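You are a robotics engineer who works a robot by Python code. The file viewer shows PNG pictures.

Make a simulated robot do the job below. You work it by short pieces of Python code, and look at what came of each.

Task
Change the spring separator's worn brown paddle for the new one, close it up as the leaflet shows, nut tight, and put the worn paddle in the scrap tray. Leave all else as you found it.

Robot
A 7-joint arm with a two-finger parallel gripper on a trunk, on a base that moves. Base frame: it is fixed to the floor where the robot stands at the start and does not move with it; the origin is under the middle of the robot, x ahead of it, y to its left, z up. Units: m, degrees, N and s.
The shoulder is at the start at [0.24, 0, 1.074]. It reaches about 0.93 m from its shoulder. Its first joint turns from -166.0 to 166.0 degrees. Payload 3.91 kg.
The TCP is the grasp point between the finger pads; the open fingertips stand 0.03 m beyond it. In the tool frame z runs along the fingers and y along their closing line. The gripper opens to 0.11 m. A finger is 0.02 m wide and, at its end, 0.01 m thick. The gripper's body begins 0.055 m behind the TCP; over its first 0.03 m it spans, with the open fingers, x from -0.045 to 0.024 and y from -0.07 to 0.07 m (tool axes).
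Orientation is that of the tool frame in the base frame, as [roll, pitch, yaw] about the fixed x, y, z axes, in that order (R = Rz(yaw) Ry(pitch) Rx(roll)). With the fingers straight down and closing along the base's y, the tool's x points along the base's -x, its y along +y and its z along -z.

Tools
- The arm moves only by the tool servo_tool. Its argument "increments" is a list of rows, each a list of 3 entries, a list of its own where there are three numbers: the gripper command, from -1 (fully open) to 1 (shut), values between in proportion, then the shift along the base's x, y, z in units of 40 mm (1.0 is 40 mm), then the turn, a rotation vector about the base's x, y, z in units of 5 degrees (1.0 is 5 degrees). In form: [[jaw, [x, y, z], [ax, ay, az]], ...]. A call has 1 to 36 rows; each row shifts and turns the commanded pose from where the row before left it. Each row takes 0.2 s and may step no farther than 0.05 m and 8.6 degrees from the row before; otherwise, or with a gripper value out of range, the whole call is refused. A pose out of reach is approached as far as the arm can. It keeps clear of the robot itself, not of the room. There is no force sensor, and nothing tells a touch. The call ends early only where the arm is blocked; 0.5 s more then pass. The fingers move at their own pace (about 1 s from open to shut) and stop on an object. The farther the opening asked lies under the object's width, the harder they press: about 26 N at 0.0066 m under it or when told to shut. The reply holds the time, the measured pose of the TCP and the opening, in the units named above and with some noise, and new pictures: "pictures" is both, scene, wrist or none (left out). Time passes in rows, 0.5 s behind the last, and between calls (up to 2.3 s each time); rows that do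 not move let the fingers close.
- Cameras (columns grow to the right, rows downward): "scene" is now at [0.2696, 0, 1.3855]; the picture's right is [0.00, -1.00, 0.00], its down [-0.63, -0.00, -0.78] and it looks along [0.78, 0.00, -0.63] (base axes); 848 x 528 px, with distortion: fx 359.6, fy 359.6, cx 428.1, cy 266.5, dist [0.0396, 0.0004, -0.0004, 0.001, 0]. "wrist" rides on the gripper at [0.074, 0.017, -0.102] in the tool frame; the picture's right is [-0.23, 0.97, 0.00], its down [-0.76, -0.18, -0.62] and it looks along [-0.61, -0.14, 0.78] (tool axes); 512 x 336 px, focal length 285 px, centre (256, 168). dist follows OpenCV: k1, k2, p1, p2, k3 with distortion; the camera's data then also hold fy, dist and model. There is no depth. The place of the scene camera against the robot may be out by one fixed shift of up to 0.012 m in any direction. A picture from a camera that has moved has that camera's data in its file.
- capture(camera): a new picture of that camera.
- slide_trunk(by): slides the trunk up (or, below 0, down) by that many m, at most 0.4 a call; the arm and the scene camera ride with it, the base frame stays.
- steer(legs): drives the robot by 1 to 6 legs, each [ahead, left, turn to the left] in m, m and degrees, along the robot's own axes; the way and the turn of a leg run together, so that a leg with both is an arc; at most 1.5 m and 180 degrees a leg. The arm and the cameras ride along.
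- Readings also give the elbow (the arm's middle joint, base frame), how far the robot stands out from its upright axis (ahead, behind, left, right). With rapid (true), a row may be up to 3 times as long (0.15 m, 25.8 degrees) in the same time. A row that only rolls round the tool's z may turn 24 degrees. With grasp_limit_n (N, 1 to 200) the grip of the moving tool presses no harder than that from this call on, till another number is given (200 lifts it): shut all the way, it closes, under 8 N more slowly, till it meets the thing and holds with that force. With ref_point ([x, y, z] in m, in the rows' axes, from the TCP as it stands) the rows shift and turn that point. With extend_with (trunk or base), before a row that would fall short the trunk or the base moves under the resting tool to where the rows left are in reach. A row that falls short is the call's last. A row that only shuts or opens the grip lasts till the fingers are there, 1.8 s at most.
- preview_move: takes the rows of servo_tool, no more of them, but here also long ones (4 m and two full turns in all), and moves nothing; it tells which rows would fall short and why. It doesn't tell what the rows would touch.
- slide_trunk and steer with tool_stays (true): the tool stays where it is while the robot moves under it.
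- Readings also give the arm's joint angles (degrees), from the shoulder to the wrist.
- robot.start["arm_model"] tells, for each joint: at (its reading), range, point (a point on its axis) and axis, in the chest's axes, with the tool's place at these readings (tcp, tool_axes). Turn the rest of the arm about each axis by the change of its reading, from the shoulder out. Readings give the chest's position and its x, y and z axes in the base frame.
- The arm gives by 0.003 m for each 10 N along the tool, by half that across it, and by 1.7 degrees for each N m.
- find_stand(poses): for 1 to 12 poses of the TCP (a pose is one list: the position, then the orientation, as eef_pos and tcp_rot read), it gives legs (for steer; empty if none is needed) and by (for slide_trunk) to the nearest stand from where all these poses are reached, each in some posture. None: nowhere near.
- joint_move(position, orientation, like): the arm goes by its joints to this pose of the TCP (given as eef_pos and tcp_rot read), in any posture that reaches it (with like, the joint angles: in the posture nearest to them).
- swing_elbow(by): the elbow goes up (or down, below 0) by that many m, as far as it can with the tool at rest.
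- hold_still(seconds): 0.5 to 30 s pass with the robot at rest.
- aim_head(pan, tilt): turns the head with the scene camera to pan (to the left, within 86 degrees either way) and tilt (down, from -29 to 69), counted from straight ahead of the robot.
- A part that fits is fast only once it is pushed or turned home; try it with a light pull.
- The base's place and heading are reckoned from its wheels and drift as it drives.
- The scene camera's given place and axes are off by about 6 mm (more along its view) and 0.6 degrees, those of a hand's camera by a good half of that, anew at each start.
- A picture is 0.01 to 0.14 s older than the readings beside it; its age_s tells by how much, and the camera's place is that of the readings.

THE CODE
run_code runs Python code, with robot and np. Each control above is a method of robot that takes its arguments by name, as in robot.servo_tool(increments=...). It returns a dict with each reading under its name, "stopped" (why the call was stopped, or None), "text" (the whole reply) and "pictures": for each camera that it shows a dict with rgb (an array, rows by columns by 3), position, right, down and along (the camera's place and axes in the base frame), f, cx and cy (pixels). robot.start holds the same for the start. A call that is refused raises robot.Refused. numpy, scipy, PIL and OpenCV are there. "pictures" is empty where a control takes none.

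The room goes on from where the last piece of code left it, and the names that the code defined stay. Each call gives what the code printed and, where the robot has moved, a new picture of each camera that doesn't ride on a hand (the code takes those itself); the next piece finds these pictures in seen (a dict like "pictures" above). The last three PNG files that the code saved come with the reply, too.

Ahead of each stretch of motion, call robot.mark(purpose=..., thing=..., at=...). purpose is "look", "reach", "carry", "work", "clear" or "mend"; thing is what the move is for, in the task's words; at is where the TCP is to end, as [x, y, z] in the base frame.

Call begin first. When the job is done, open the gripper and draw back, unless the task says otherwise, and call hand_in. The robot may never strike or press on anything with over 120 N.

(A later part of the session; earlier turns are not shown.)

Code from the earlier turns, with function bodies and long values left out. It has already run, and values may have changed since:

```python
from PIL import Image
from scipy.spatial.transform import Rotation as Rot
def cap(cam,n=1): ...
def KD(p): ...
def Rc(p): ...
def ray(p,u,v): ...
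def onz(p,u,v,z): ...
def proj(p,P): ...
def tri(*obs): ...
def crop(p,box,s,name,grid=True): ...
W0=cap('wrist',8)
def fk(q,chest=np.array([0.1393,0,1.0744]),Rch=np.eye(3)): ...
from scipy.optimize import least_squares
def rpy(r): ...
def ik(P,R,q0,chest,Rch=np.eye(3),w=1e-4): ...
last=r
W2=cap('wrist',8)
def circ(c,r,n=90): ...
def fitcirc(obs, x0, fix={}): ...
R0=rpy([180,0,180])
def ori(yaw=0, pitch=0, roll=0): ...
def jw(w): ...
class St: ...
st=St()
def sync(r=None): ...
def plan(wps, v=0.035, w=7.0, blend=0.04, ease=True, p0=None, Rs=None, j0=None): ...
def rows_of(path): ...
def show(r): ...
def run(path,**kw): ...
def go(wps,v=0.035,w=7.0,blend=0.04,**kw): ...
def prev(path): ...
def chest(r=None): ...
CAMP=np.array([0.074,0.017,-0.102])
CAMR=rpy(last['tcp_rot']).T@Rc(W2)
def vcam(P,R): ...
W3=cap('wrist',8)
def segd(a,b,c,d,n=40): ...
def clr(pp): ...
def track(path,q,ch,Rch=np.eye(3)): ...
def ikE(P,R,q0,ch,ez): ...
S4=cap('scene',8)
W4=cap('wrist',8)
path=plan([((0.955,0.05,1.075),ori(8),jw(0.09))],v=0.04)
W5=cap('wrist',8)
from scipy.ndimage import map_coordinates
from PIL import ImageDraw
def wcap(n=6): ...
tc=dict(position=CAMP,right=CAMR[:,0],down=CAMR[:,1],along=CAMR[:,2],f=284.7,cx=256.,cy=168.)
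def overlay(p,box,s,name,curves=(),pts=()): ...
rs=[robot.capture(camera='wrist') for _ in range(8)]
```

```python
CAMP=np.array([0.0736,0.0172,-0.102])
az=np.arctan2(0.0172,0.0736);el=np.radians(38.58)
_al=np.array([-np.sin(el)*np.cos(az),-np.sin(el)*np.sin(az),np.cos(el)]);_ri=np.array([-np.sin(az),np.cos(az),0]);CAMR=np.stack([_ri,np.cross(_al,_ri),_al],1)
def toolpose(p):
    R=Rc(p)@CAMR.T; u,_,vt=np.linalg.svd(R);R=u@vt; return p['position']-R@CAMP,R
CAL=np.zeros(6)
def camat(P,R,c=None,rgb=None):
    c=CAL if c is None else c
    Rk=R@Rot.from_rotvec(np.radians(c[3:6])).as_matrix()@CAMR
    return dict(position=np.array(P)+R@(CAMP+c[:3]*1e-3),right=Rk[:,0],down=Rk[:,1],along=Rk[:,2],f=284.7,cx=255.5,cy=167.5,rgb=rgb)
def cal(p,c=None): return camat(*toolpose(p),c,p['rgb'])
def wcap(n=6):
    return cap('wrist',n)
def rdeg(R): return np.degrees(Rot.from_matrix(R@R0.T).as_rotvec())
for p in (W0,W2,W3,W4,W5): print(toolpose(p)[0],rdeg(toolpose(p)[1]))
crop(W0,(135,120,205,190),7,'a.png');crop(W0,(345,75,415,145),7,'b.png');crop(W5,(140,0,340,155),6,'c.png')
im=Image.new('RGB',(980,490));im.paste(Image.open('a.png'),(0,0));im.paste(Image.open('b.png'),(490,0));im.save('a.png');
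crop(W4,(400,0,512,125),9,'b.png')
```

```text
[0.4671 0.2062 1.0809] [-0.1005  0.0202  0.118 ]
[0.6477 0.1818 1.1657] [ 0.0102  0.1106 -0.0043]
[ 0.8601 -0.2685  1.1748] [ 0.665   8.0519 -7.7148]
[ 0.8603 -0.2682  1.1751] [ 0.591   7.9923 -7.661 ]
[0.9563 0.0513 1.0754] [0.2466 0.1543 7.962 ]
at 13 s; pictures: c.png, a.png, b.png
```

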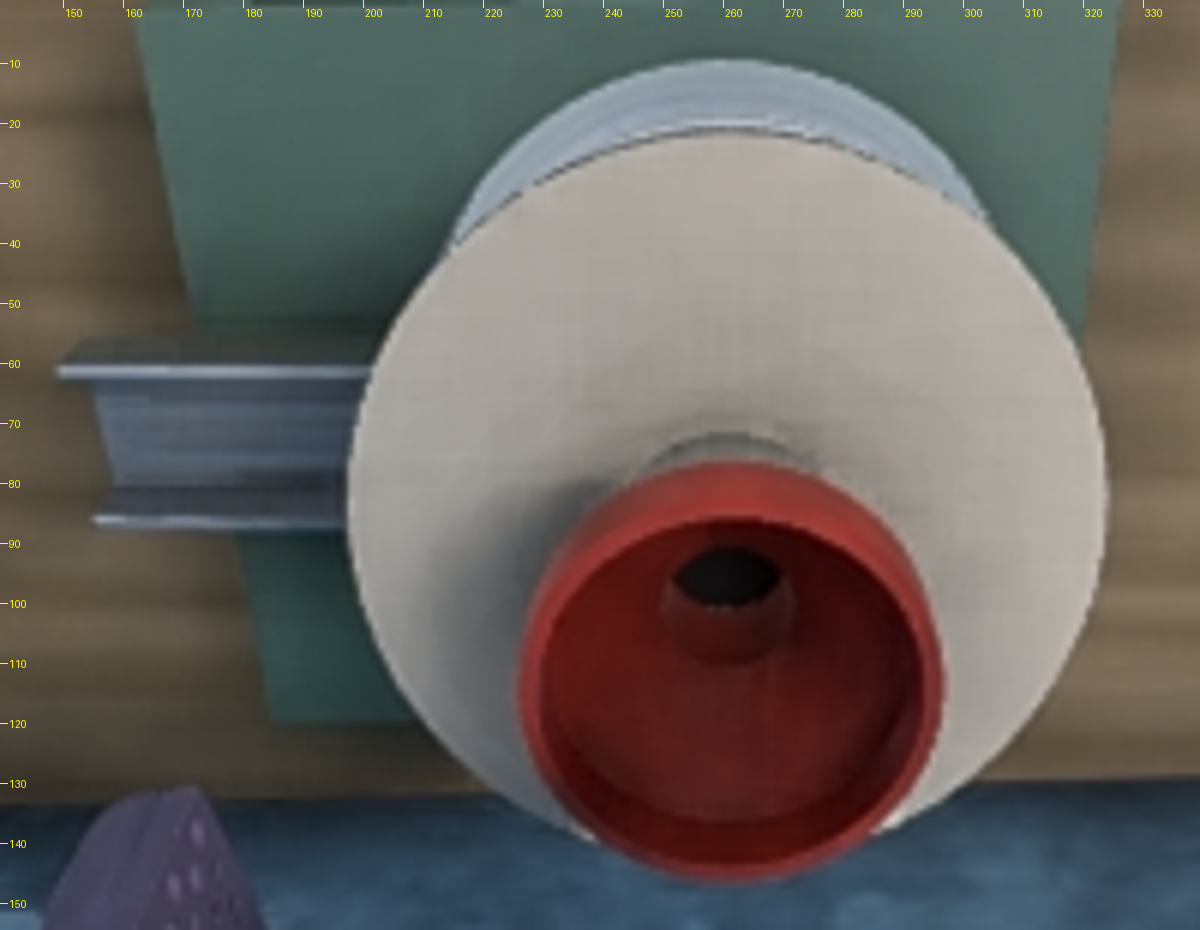

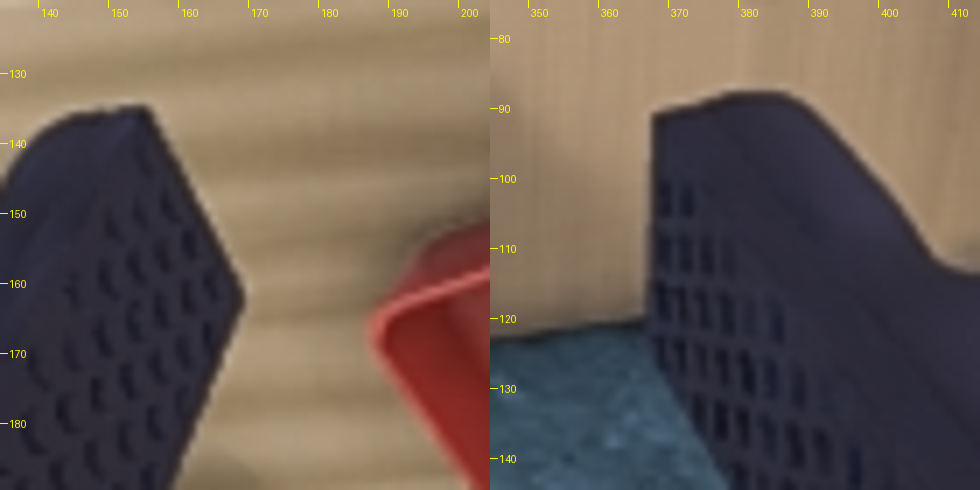

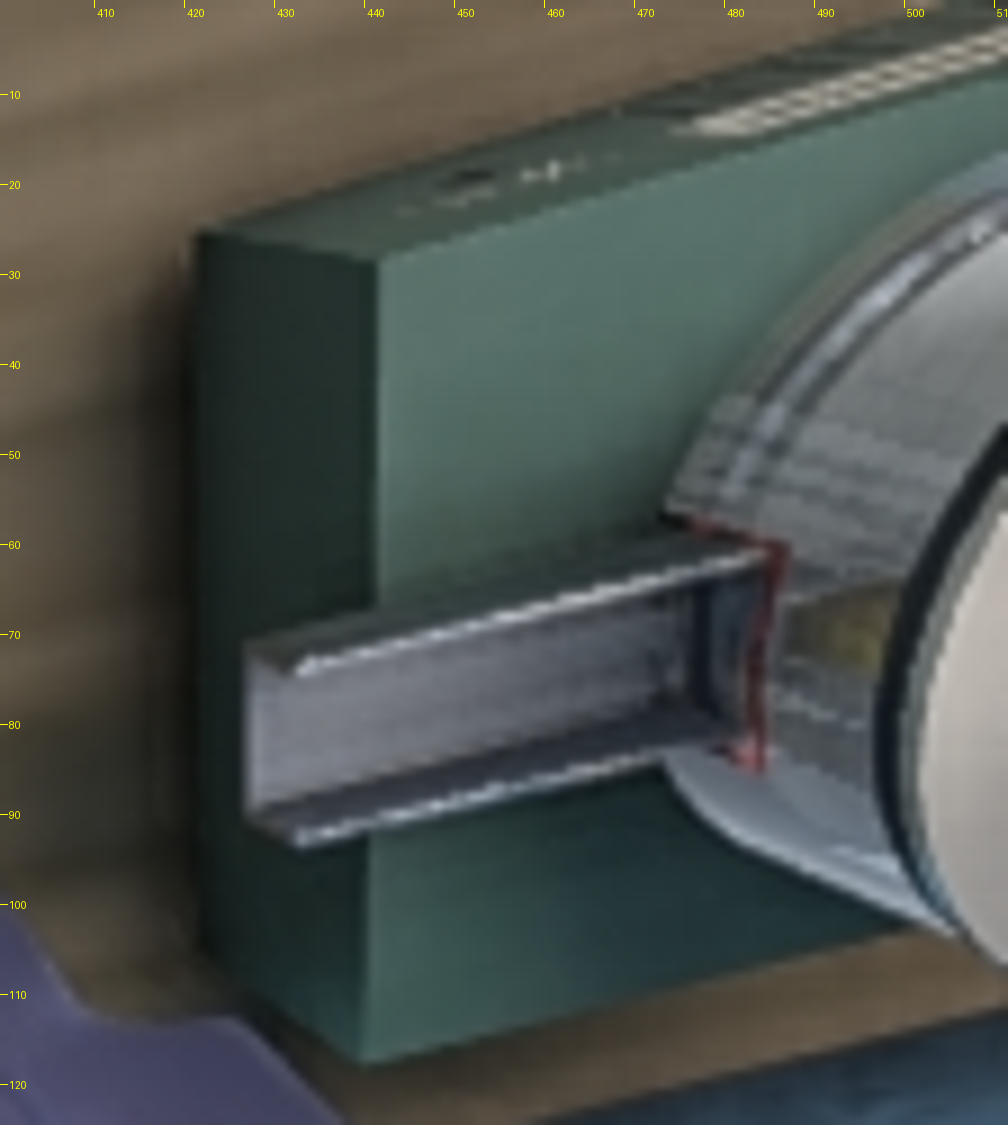

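```python
TIPS=[(0.11,[(155.6,134.3),(169.8,161.8),(367.7,90.6),(367.3,125.3)]),(0.09,[(172.6,130.2),(185.7,158.7),(346.5,94.8),(347.8,129.5)])]
def tipres(c,hw,tz,dw=0):
    cam=camat(np.zeros(3),np.eye(3),c);res=[]
    for w,uv in TIPS:
        P=[(sx*hw,sy*(w+dw)/2,tz) for sy in(-1,1) for sx in (1,-1)]
        res+=list((proj(cam,P)-np.array(uv)).ravel()/0.5)
    return res
def f(x): return np.r_[tipres(x[:6],0.01+x[6]*1e-3,0.03+x[7]*1e-3),x[:3]/2.5,x[3:6]/0.25,x[6]/0.7,x[7]/0.7]
s=least_squares(f,np.zeros(8));print(s.x,np.round(s.fun[:16]*.5,2));CAL=s.x[:6].copy()
def edgepts(p,C,rng=3.0,sign=0,chan=None,minmag=4):
    g=p['rgb'].astype(float); uv=proj(p,C); t=np.gradient(uv,axis=0); n=np.c_[t[:,1],-t[:,0]]; n/=np.linalg.norm(n,axis=1)[:,None]
    ss=np.arange(-rng-1,rng+1.01,0.25);out=[]
    for i in range(len(uv)):
        q=uv[i]+ss[:,None]*n[i]
        if q[:,0].min()<1 or q[:,1].min()<1 or q[:,0].max()>g.shape[1]-2 or q[:,1].max()>g.shape[0]-2: continue
        pr=np.stack([map_coordinates(g[...,k],[q[:,1],q[:,0]],order=1) for k in range(3)],1)
        d=pr[4:]-pr[:-4]; m=np.linalg.norm(d,axis=1) if chan is None else (d@np.array(chan))*(sign or 1)
        if chan is not None and sign==0: m=np.abs(m)
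        k=m[2:-2].argmax()+2
        if m[k]<minmag: continue
        lo,hi=max(k-3,0),min(k+4,len(m));wt=np.clip(m[lo:hi]-0.5*m[k],0,None)
        out.append(uv[i]+n[i]*(wt@ss[2:-2][lo:hi]/wt.sum()))
    return out
def arc(c,r,a0,a1,n=40):
    t=np.radians(np.linspace(a0,a1,n)); return np.c_[c[0]+r*np.cos(t),c[1]+r*np.sin(t),np.full(n,c[2])]
c5=cal(W5);c4=cal(W4)
print('lid',fitcirc([(c5,[(197.3,83),(324.2,83),(261,21.5),(215,40.5),(304,36.5),(210,119.5),(238,139),(286,138),(310,120)]),(c4,[(501.5,83),(506,60),(511,49),(506,100)])],[0.98,0.063,0.93,0.057]))
for z in (0.97,0.975,0.98): print('funnel',fitcirc([(c5,[(225.7,114),(296.7,114),(261,146.7),(238,138.5),(286,137)])],[0.98,0.063,z,0.027],{2:z}))
print('FR top',tri((c4,441.5,28.6),(cal(W2),179.3,193)),'RR top',tri((c4,440.3,117.8),(c5,184.5,119.7)))
print('chute',tri((c4,432,73.7),(c5,149,61.3)),tri((c4,432,92.7),(c5,155,86.3)))
```

```text
[ 2.5432 -1.4684  2.1678  0.2539  0.1191 -0.273  -0.3196 -0.17  ] [-0.45 -0.34  0.06  0.29  0.13  0.04 -0.08 -0.1   0.05  0.19  0.53  0.33
 -0.01  0.19 -0.23 -0.63]
lid (array([0.9866, 0.0513, 0.9228, 0.0584]), 1.4880105642629466)
funnel (array([0.9895, 0.0508, 0.97  , 0.0285]), 0.19346435565355768)
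funnel (array([0.9868, 0.0509, 0.975 , 0.0278]), 0.19346435565375142)
funnel (array([0.9841, 0.0511, 0.98  , 0.0272]), 0.19346435565397585)
FR top (array([ 0.9156, -0.0381,  0.857 ]), [0.0010773501031217394, 0.0010773501031218391]) RR top (array([ 1.0433, -0.0472,  0.8605]), [0.0005700853053736253, 0.0005700853053735223])
chute (array([ 0.9646, -0.0623,  0.8762]), [0.0010359526360143082, 0.0010359526360144283]) (array([ 0.9914, -0.064 ,  0.8769]), [0.0008520110537716943, 0.0008520110537717881])
at 13 s; pictures: none, as the robot has not moved
```

```python
r=go([((0.985,0.0505,1.03),None,jw(0.085)),((0.985,0.0505,0.982),None,jw(0.08))],v=0.025,blend=0.02)
W6=wcap(); print(toolpose(W6)[0],rdeg(toolpose(W6)[1])); Image.fromarray(W6['rgb']).resize((1536,1008),Image.BICUBIC).save('c.png')
```

```text
t 15.0 pos [0.9877, 0.0502, 0.9819] rot [179.8, 0.0, -172.0] grip 0.0804 
 q [-62.6, 93.6, 89.7, 81.5, 86.6, 91.0, 153.1] elbow [0.635, 0.136, 1.1814] chest [0.3376, -0.168, 1.1554] stopped None
 err mm [ 2.7 -0.3 -0.1] deg [ 0.2   0.03 -0.  ]
[0.9866 0.0502 0.9807] [0.2556 0.0644 7.987 ]
at 15 s; pictures: scene, c.png
```

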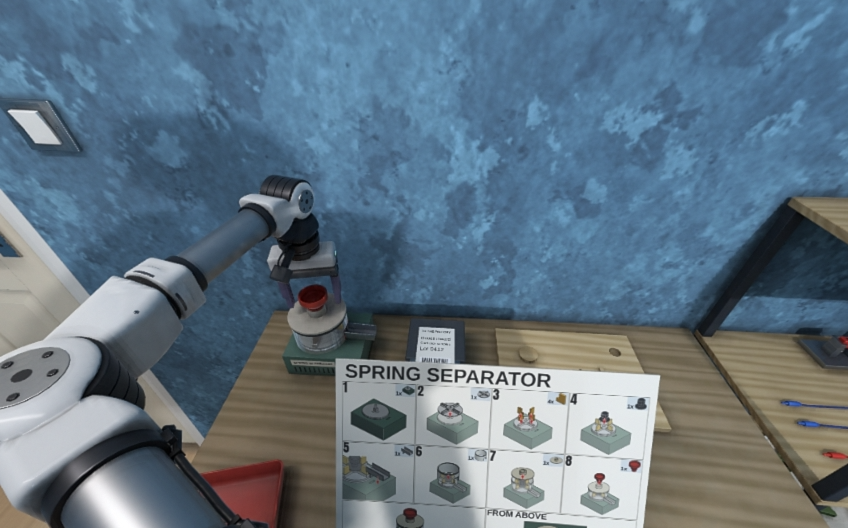

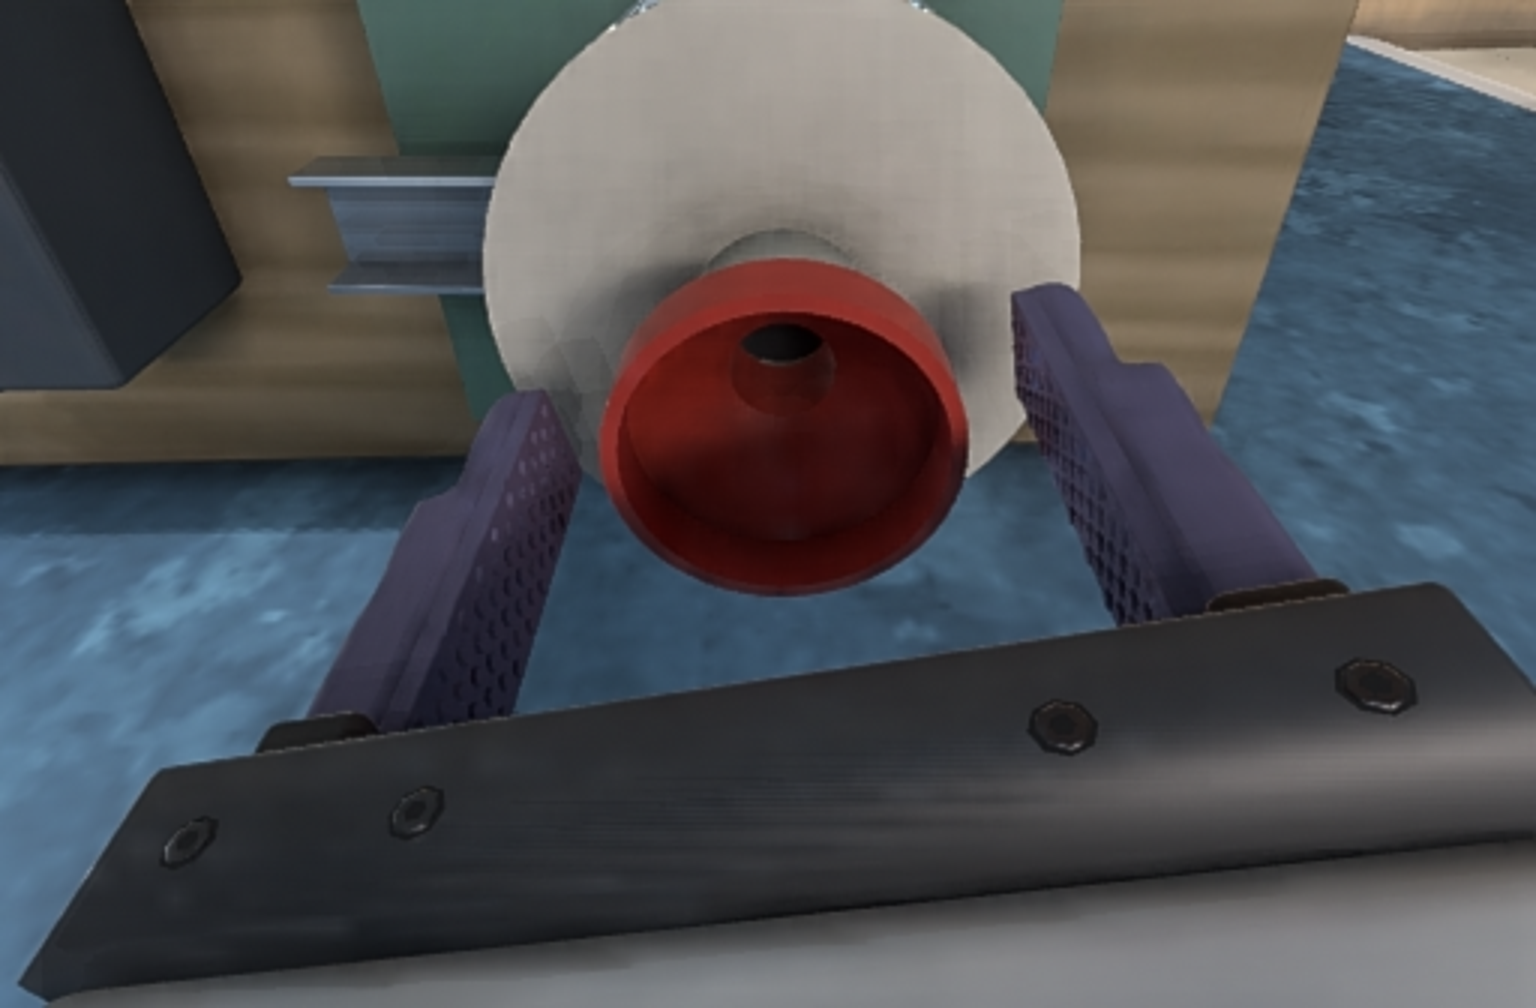

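```python
c6=cal(W6)
def fit_auto(views,x0,fix={},rngs=(4,2,1.5),**kw):
    x=np.array(x0,float)
    for rg in rngs:
        obs=[(p,sum([edgepts(p,arc(x[:3],x[3],a0,a1,max(int((a1-a0)/4),4)),rg,**kw) for a0,a1 in arcs],[])) for p,arcs in views]
        x,e=fitcirc(obs,x,fix)
    return x,e,obs
x,e,obs=fit_auto([(c5,[(-60,60)]),(c6,[(-70,70)])],[0.9868,0.051,0.975,0.0278],rngs=(5,2,1.5),chan=(1,-.5,-.5));print('funnel rim',x,e);FUN=x
xl,e,obsl=fit_auto([(c5,[(40,130),(230,320)]),(c6,[(100,135),(225,290)])],[0.985,0.051,0.923,0.057],rngs=(6,2,1.5));print('lid',xl,e);LID=xl
overlay(c6,(140,0,380,210),5,'a.png',[circ(x[:3],x[3]),circ(xl[:3],xl[3])],obs[1][1]+obsl[1][1])
print('RR top',tri((c4,440.3,117.8),(c5,184.5,119.7)))
print('chute',tri((c4,432,73.7),(c5,149,61.3),(c6,95.7,60)),tri((c4,432,92.7),(c5,155,86.3),(c6,109.3,96)))
```

```text
funnel rim [0.9888 0.0506 0.9707 0.0287] 0.27442874092697234
lid [0.9858 0.051  0.926  0.0579] 0.3776635504490003
RR top (array([ 1.0433, -0.0472,  0.8605]), [0.0005700853053736253, 0.0005700853053735223])
chute (array([ 0.9645, -0.0625,  0.8768]), [0.0010952053404122873, 0.001053939672870968, 0.00035973071063147066]) (array([ 0.9914, -0.0641,  0.877 ]), [0.0008685959363038041, 0.0008367612631350398, 5.184715737018048e-05])
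at 15 s; pictures: a.png
```

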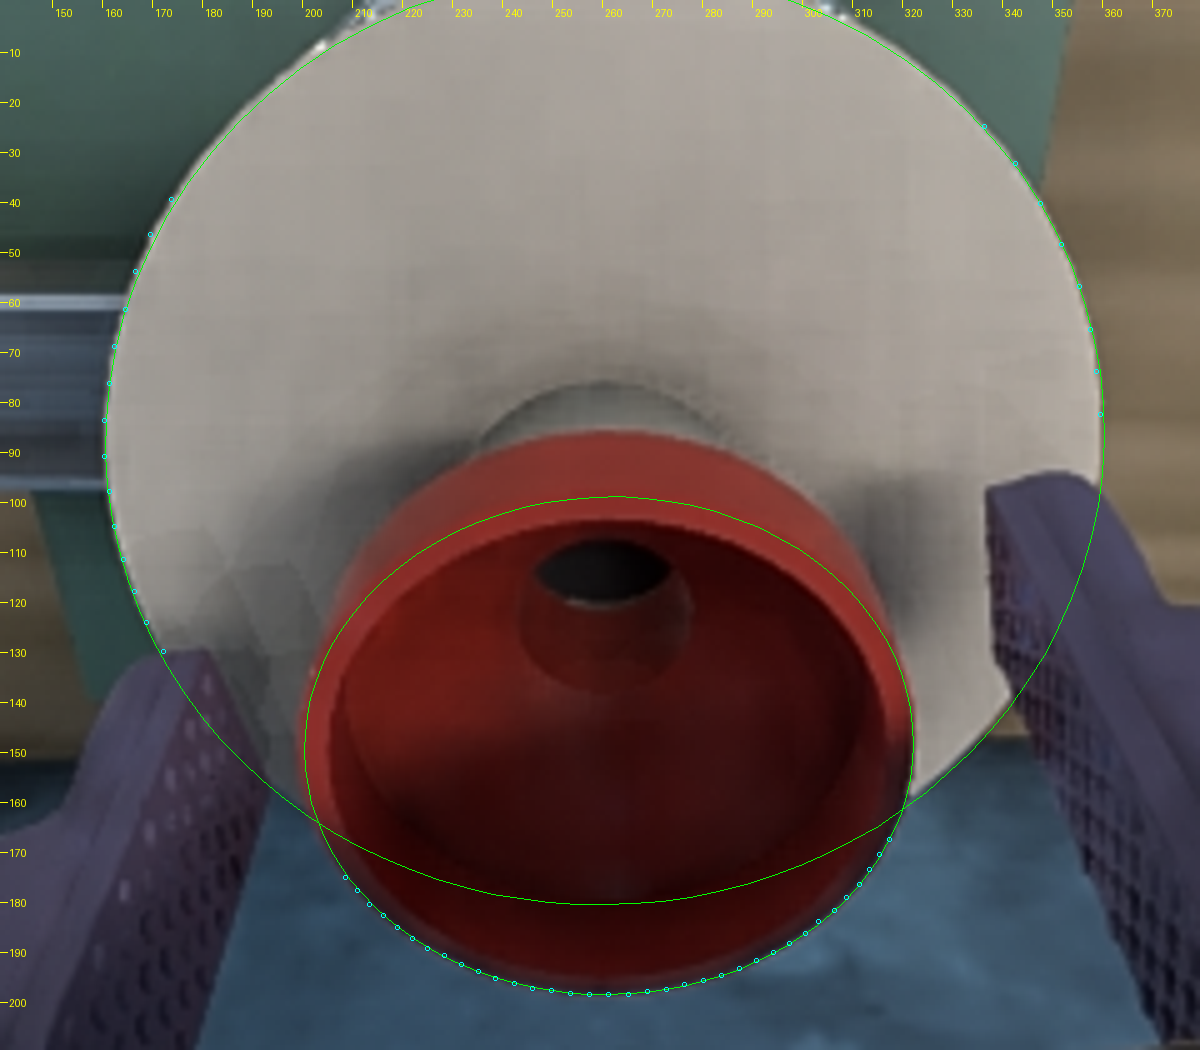

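```python
def grip(j,**kw):
    return run([(st.p,st.R,j)],**kw)
def wshow(p,name='c.png',s=2): 
    Image.fromarray(p['rgb']).resize((512*s,336*s),Image.BICUBIC).save(name); t=toolpose(p); print('cam-derived',t[0],rdeg(t[1]).round(2),' vs cmd mm',((t[0]-st.p)*1e3).round(1))
r=grip(1.0)
W7=wcap(); wshow(W7,'a.png'); FUN_GRIP=(st.p.copy(),st.R.copy())
robot.mark(purpose='work',thing='red funnel',at=[0.985,0.0505,1.0])
r=go([((0.985,0.0505,1.0),)],v=0.005)
W8=wcap(); wshow(W8,'b.png')
```

```text
t 16.3 pos [0.9875, 0.0506, 0.9819] rot [179.8, -0.1, -172.0] grip 0.0544 
 q [-62.6, 93.6, 89.7, 81.4, 86.6, 91.0, 153.1] elbow [0.635, 0.136, 1.1814] chest [0.3376, -0.168, 1.1554] stopped None
 err mm [ 2.5  0.1 -0.1] deg [ 0.18  0.13 -0.  ]
cam-derived [0.9864 0.0507 0.9806] [0.22 0.08 7.97]  vs cmd mm [ 1.4  0.2 -1.4]
t 17.8 pos [0.9859, 0.052, 0.9994] rot [179.8, -0.1, -172.0] grip 0.0544 
 q [-62.6, 95.0, 88.6, 81.2, 85.4, 92.3, 153.3] elbow [0.6322, 0.1324, 1.186] chest [0.3377, -0.168, 1.1554] stopped None
 err mm [ 0.9  1.5 -0.6] deg [ 0.18  0.13 -0.  ]
cam-derived [0.986  0.0511 0.9989] [0.11 0.05 7.92]  vs cmd mm [ 1.   0.6 -1.1]
at 18 s; pictures: scene, a.png, b.png
```

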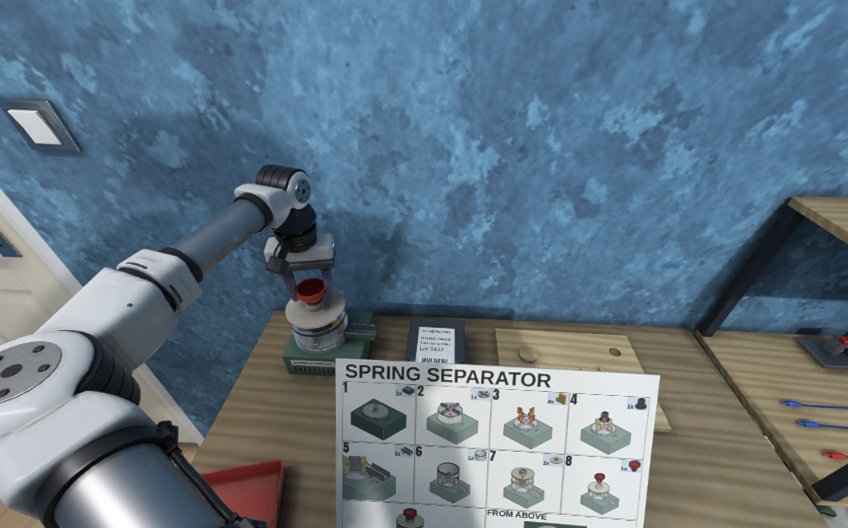

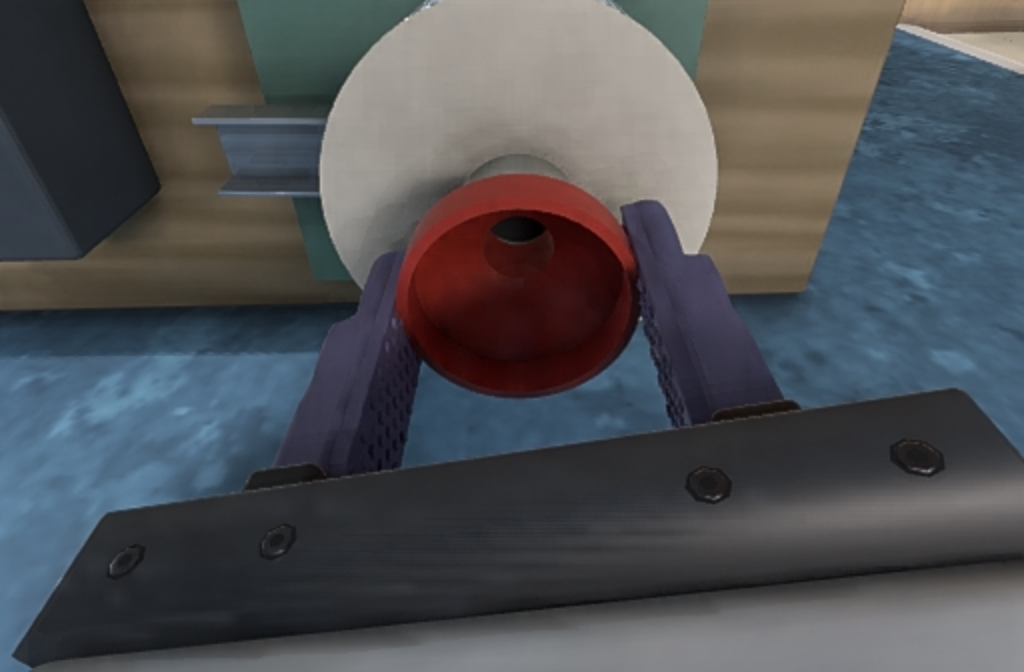

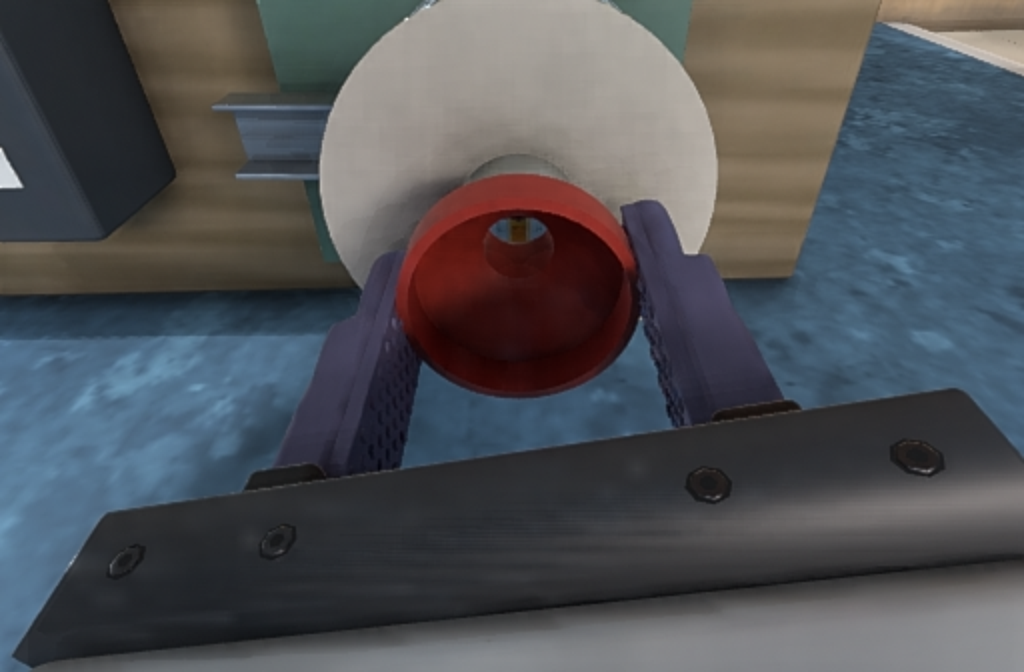

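```python
S8=cap('scene',10); crop(S8,(275,265,385,380),9,'a.png'); crop(S4,(275,265,385,380),9,'b.png')
print(np.abs(W8['rgb'][20:190,170:350].astype(int)-W7['rgb'][20:190,170:350]).mean())
```

```text
2.0421459694989106
at 18 s; pictures: a.png, b.png
```

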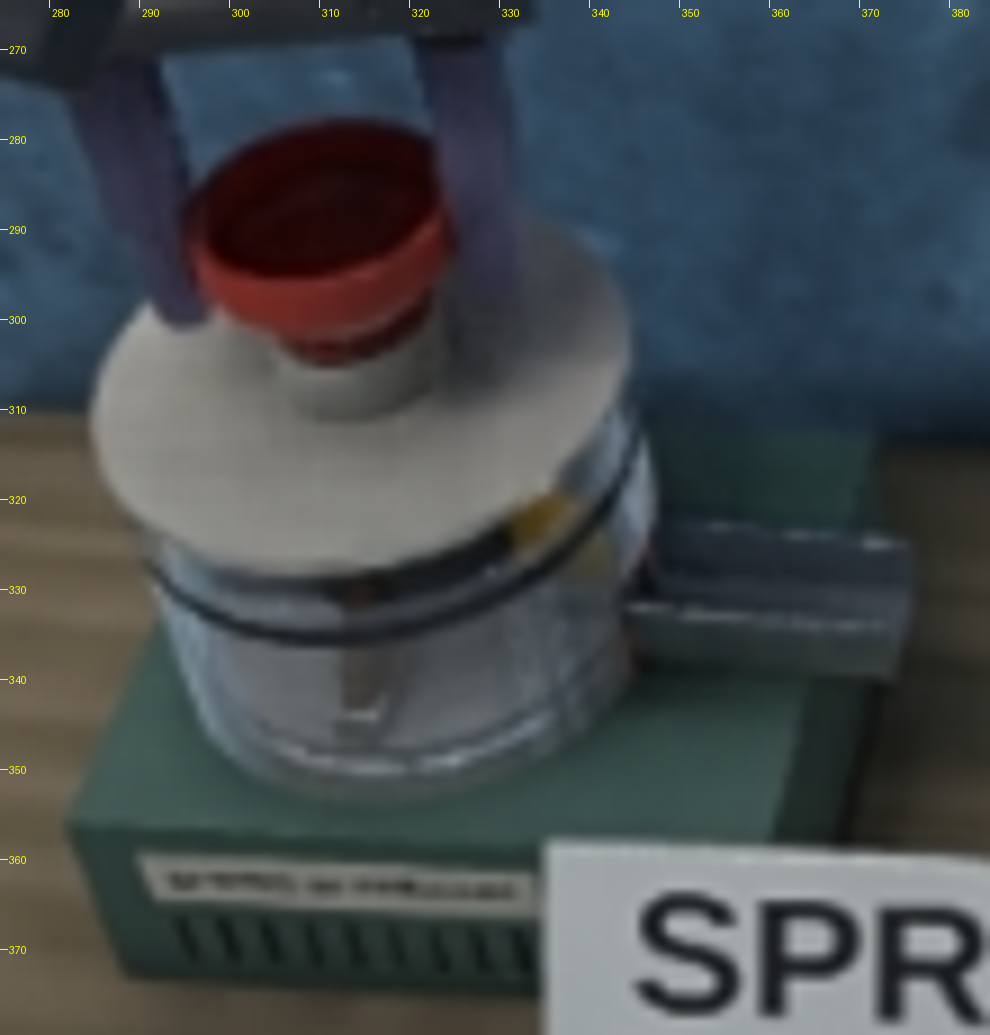

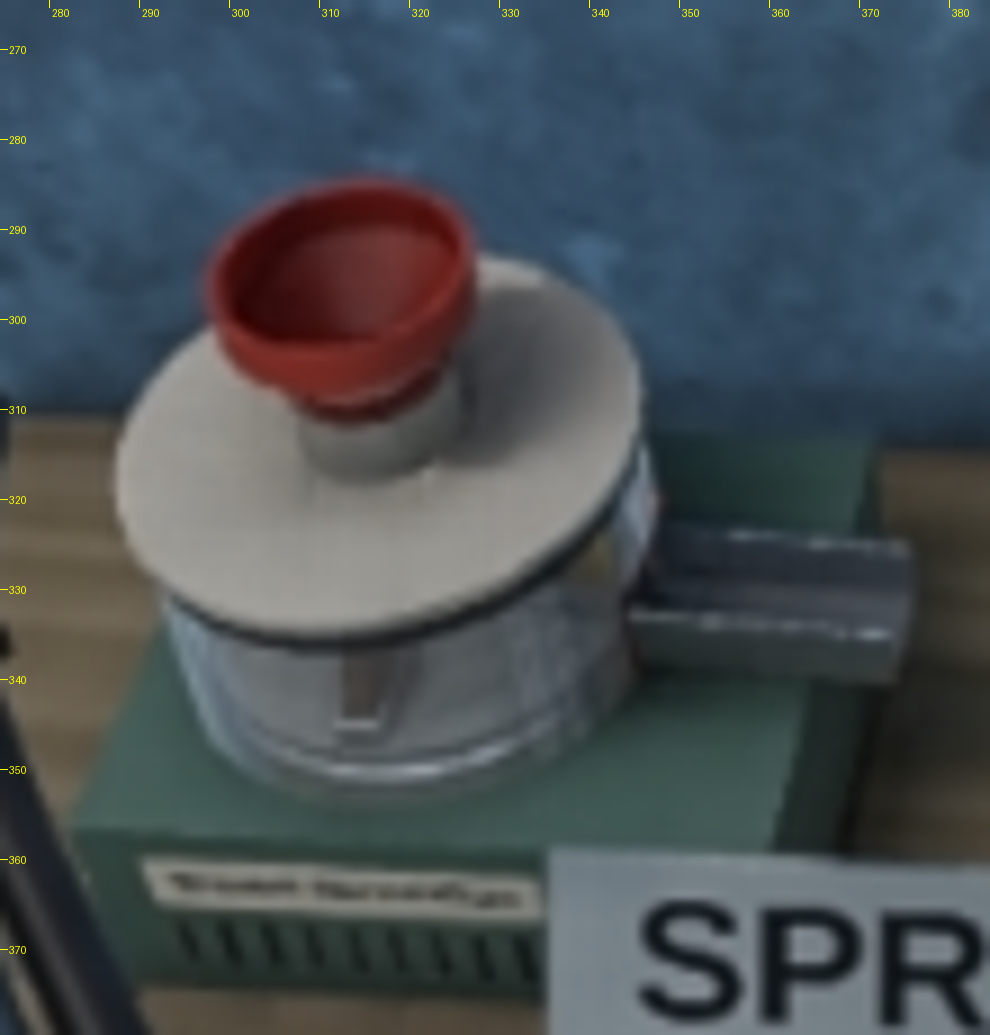

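```python
c7=cal(W7);c8=cal(W8);c2=cal(W2);c0=cal(W0)
print('FR bot',tri((c4,421,25.7),(c2,185.3,173.7)))
crop(W4,(280,30,400,160),7,'a.png');crop(W5,(0,0,140,130),7,'b.png');crop(W6,(0,20,140,150),7,'c.png')
```

```text
FR bot (array([ 0.9163, -0.0381,  0.7973]), [0.0005362568672601225, 0.0005362568672601605])
at 18 s; pictures: a.png, b.png, c.png
```

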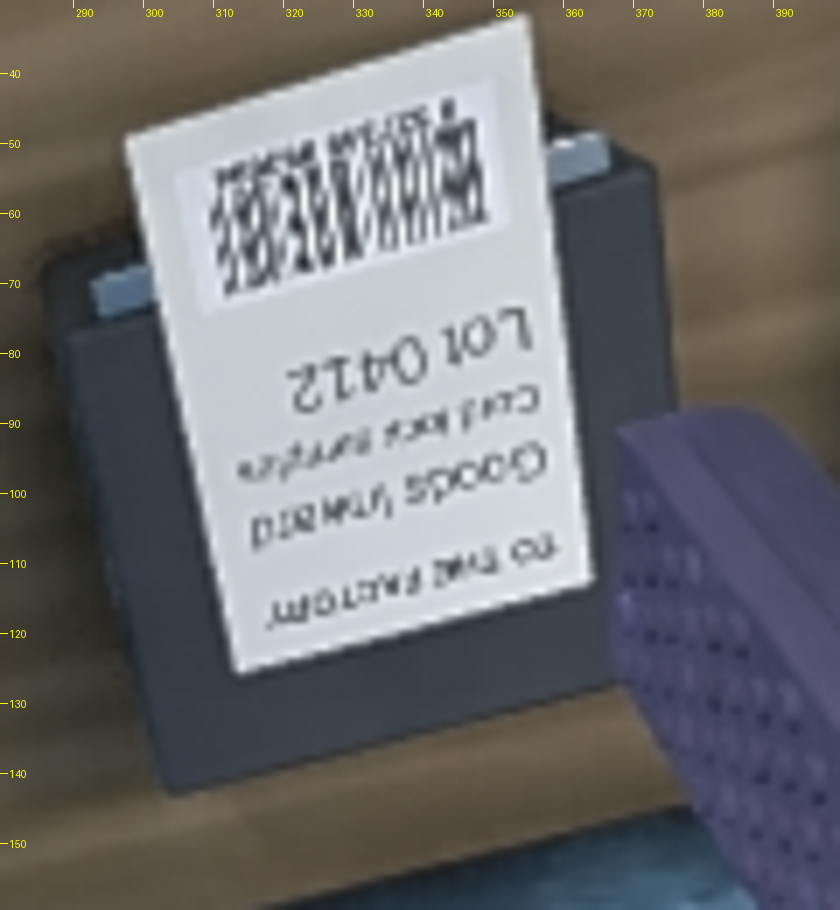

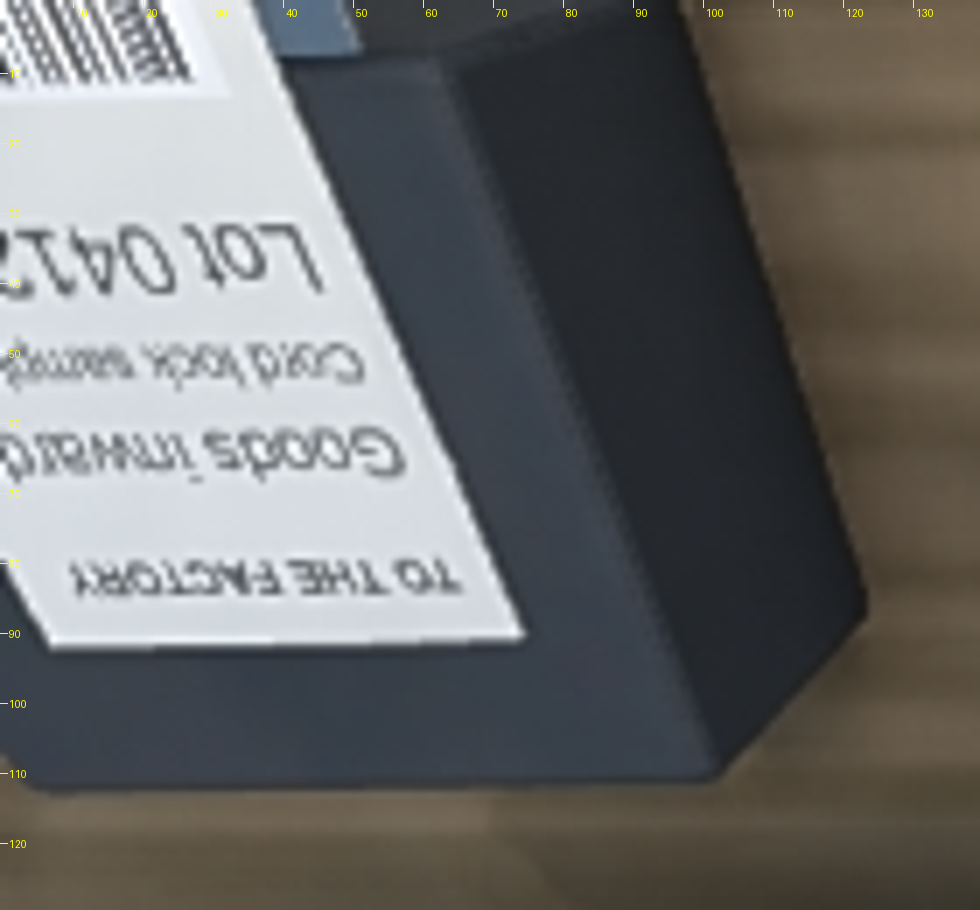

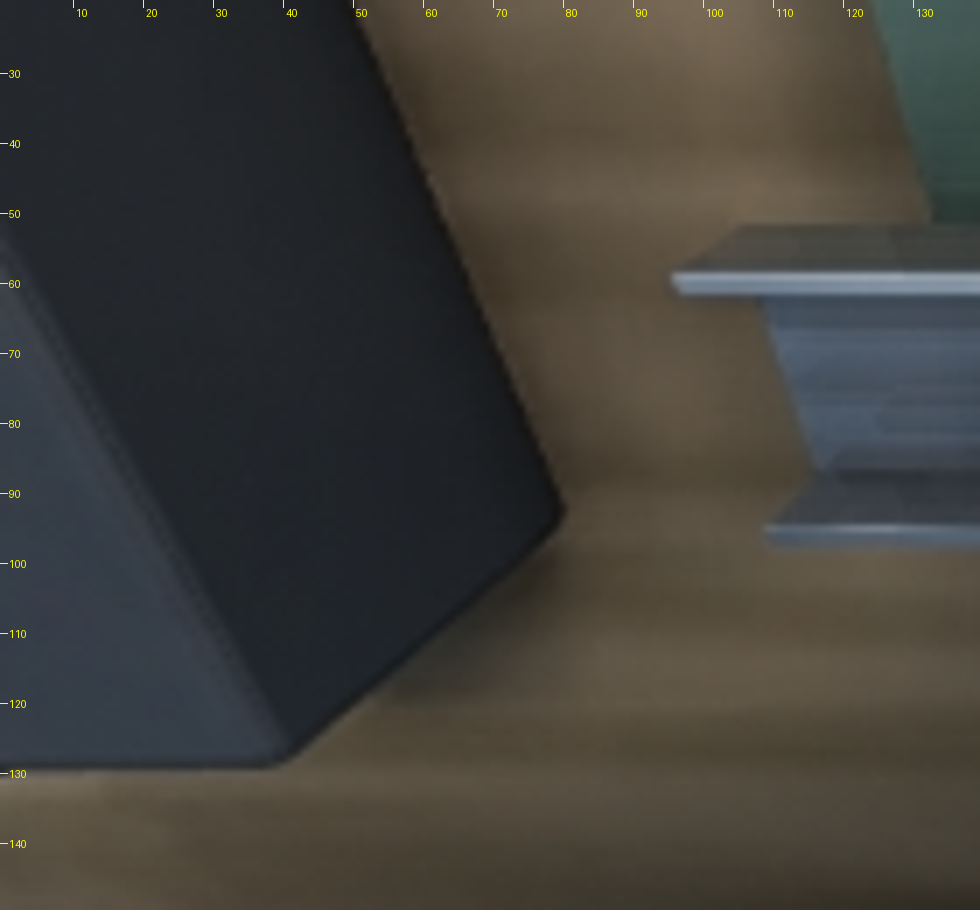

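```python
print(tri((c5,123.5,86.5),(c6,80.3,92.5)),tri((c4,312.8,126),(c5,6.5,92.3)),tri((c4,364.6,112.5),(c5,74.7,90.5)))
robot.mark(purpose='carry',thing='lid with funnel',at=[0.825,0.135,0.866])
path=plan([((0.985,0.0505,1.02),),((0.828,0.135,1.01),),((0.825,0.135,0.878),)],v=0.024,blend=0.035); prev(path)
r=run(path)
W9=wcap(); wshow(W9,'b.png')
```

```text
(array([ 1.0184, -0.1401,  0.7965]), [0.0008769871811009735, 0.0008769871811010408]) (array([ 0.9859, -0.2341,  0.8725]), [0.0005949506853461643, 0.0005949506853462653]) (array([ 0.9904, -0.1565,  0.873 ]), [0.00048441286903089123, 0.0004844128690307443])
every row is in reach
t 21.4 pos [0.8246, 0.1374, 0.8791] rot [179.8, -0.1, -172.0] grip 0.0544 
 q [-90.3, 86.6, 97.9, 104.0, 95.4, 83.2, 157.7] elbow [0.4726, 0.1872, 1.1306] chest [0.3376, -0.168, 1.1554] stopped None
 err mm [-0.4  2.4  1.1] deg [ 0.18  0.13 -0.  ]
cam-derived [0.8247 0.1358 0.8773] [0.07 0.07 7.94]  vs cmd mm [-0.3  0.8 -0.7]
at 21 s; pictures: scene, b.png
```

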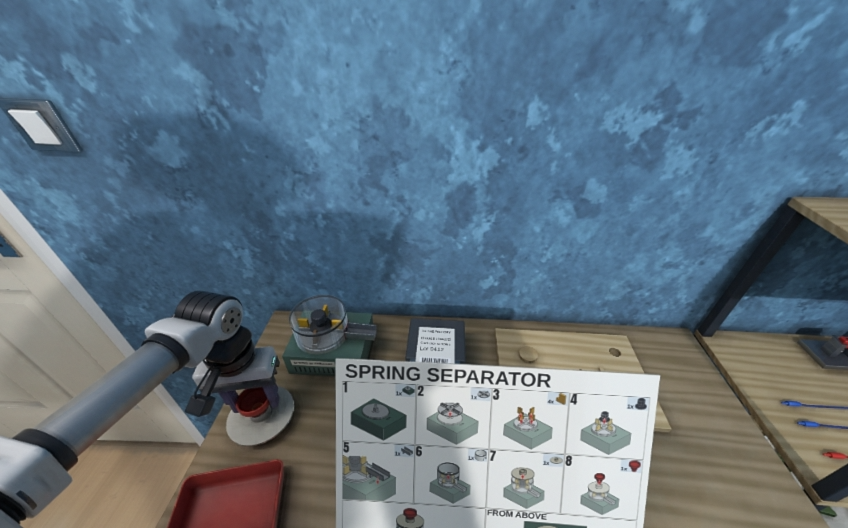

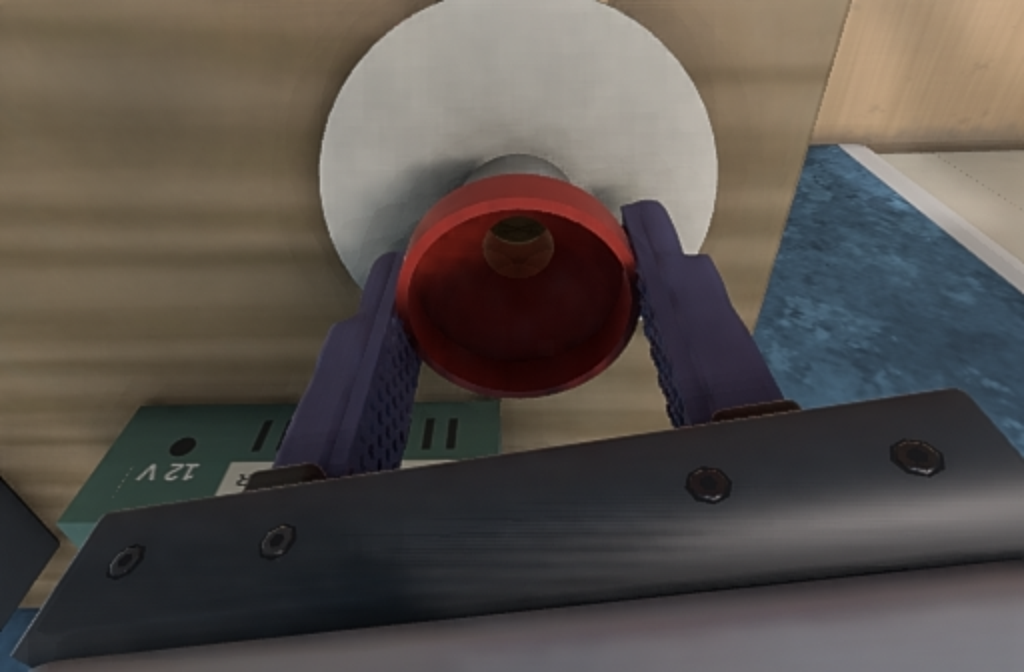

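```python
c9=cal(W9); S9=cap('scene',12)
crop(W9,(20,185,130,285),9,'a.png'); crop(S9,(278,285,385,380),10,'b.png')
print('FR bot',tri((c4,421,25.7),(c9,70.2,203)),'socket',tri((c4,451.5,19.5),(c9,90.8,223)),'FR top',tri((c4,441.5,28.6),(c9,28.8,261)))
```

```text
FR bot (array([ 0.9149, -0.0395,  0.7994]), [0.00046136160565069694, 0.0004613616056507485]) socket (array([ 0.9158, -0.0095,  0.8236]), [0.0003693252433457923, 0.000369325243345631]) FR top (array([ 0.9143, -0.0394,  0.8581]), [6.912105532794277e-05, 6.912105532813647e-05])
at 21 s; pictures: a.png, b.png
```

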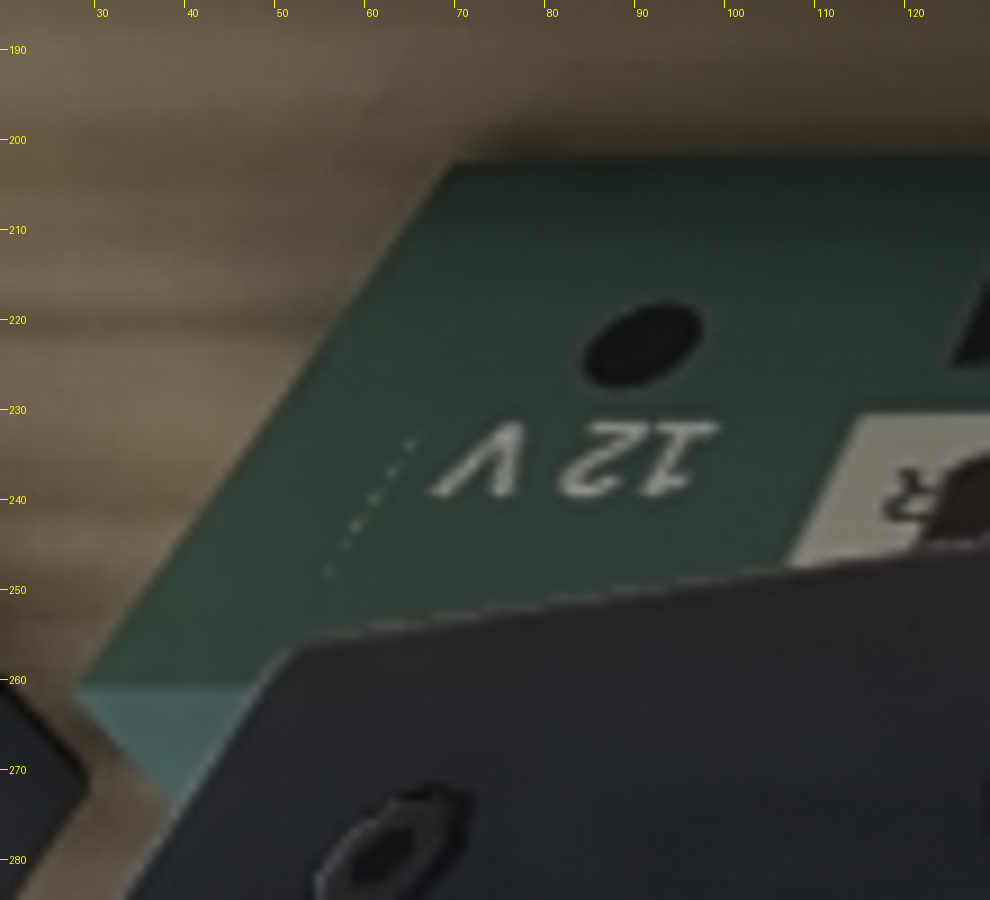

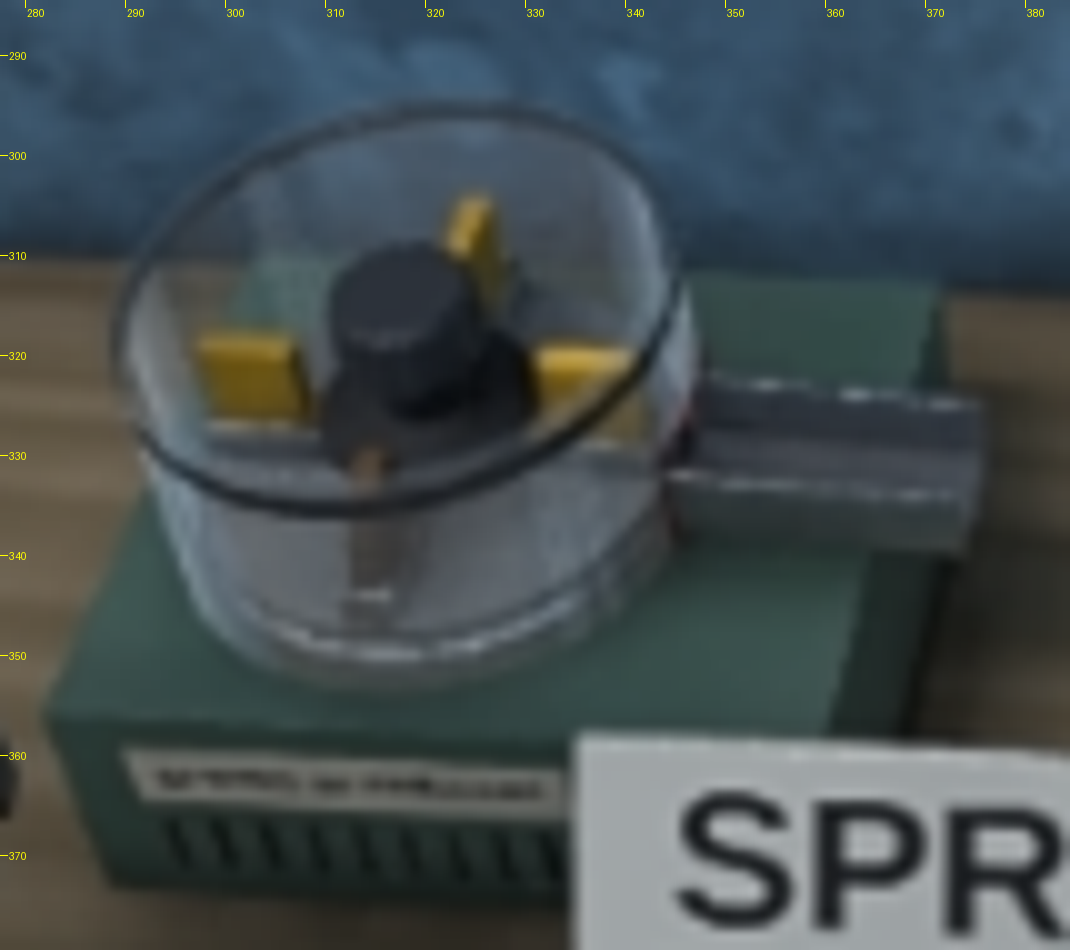

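```python
r=go([((0.825,0.135,0.861),)],v=0.005)
W10=wcap(); wshow(W10,'b.png')
```

```text
t 22.7 pos [0.8269, 0.1359, 0.8623] rot [179.8, 0.0, -172.0] grip 0.0544 
 q [-90.0, 85.5, 99.4, 103.4, 96.7, 82.0, 157.7] elbow [0.4716, 0.1904, 1.1225] chest [0.3374, -0.168, 1.1555] stopped None
 err mm [1.9 0.9 1.3] deg [ 0.2   0.03 -0.  ]
cam-derived [0.8246 0.1364 0.8618] [0.13 0.06 7.97]  vs cmd mm [-0.4  1.4  0.8]
at 23 s; pictures: scene, b.png
```

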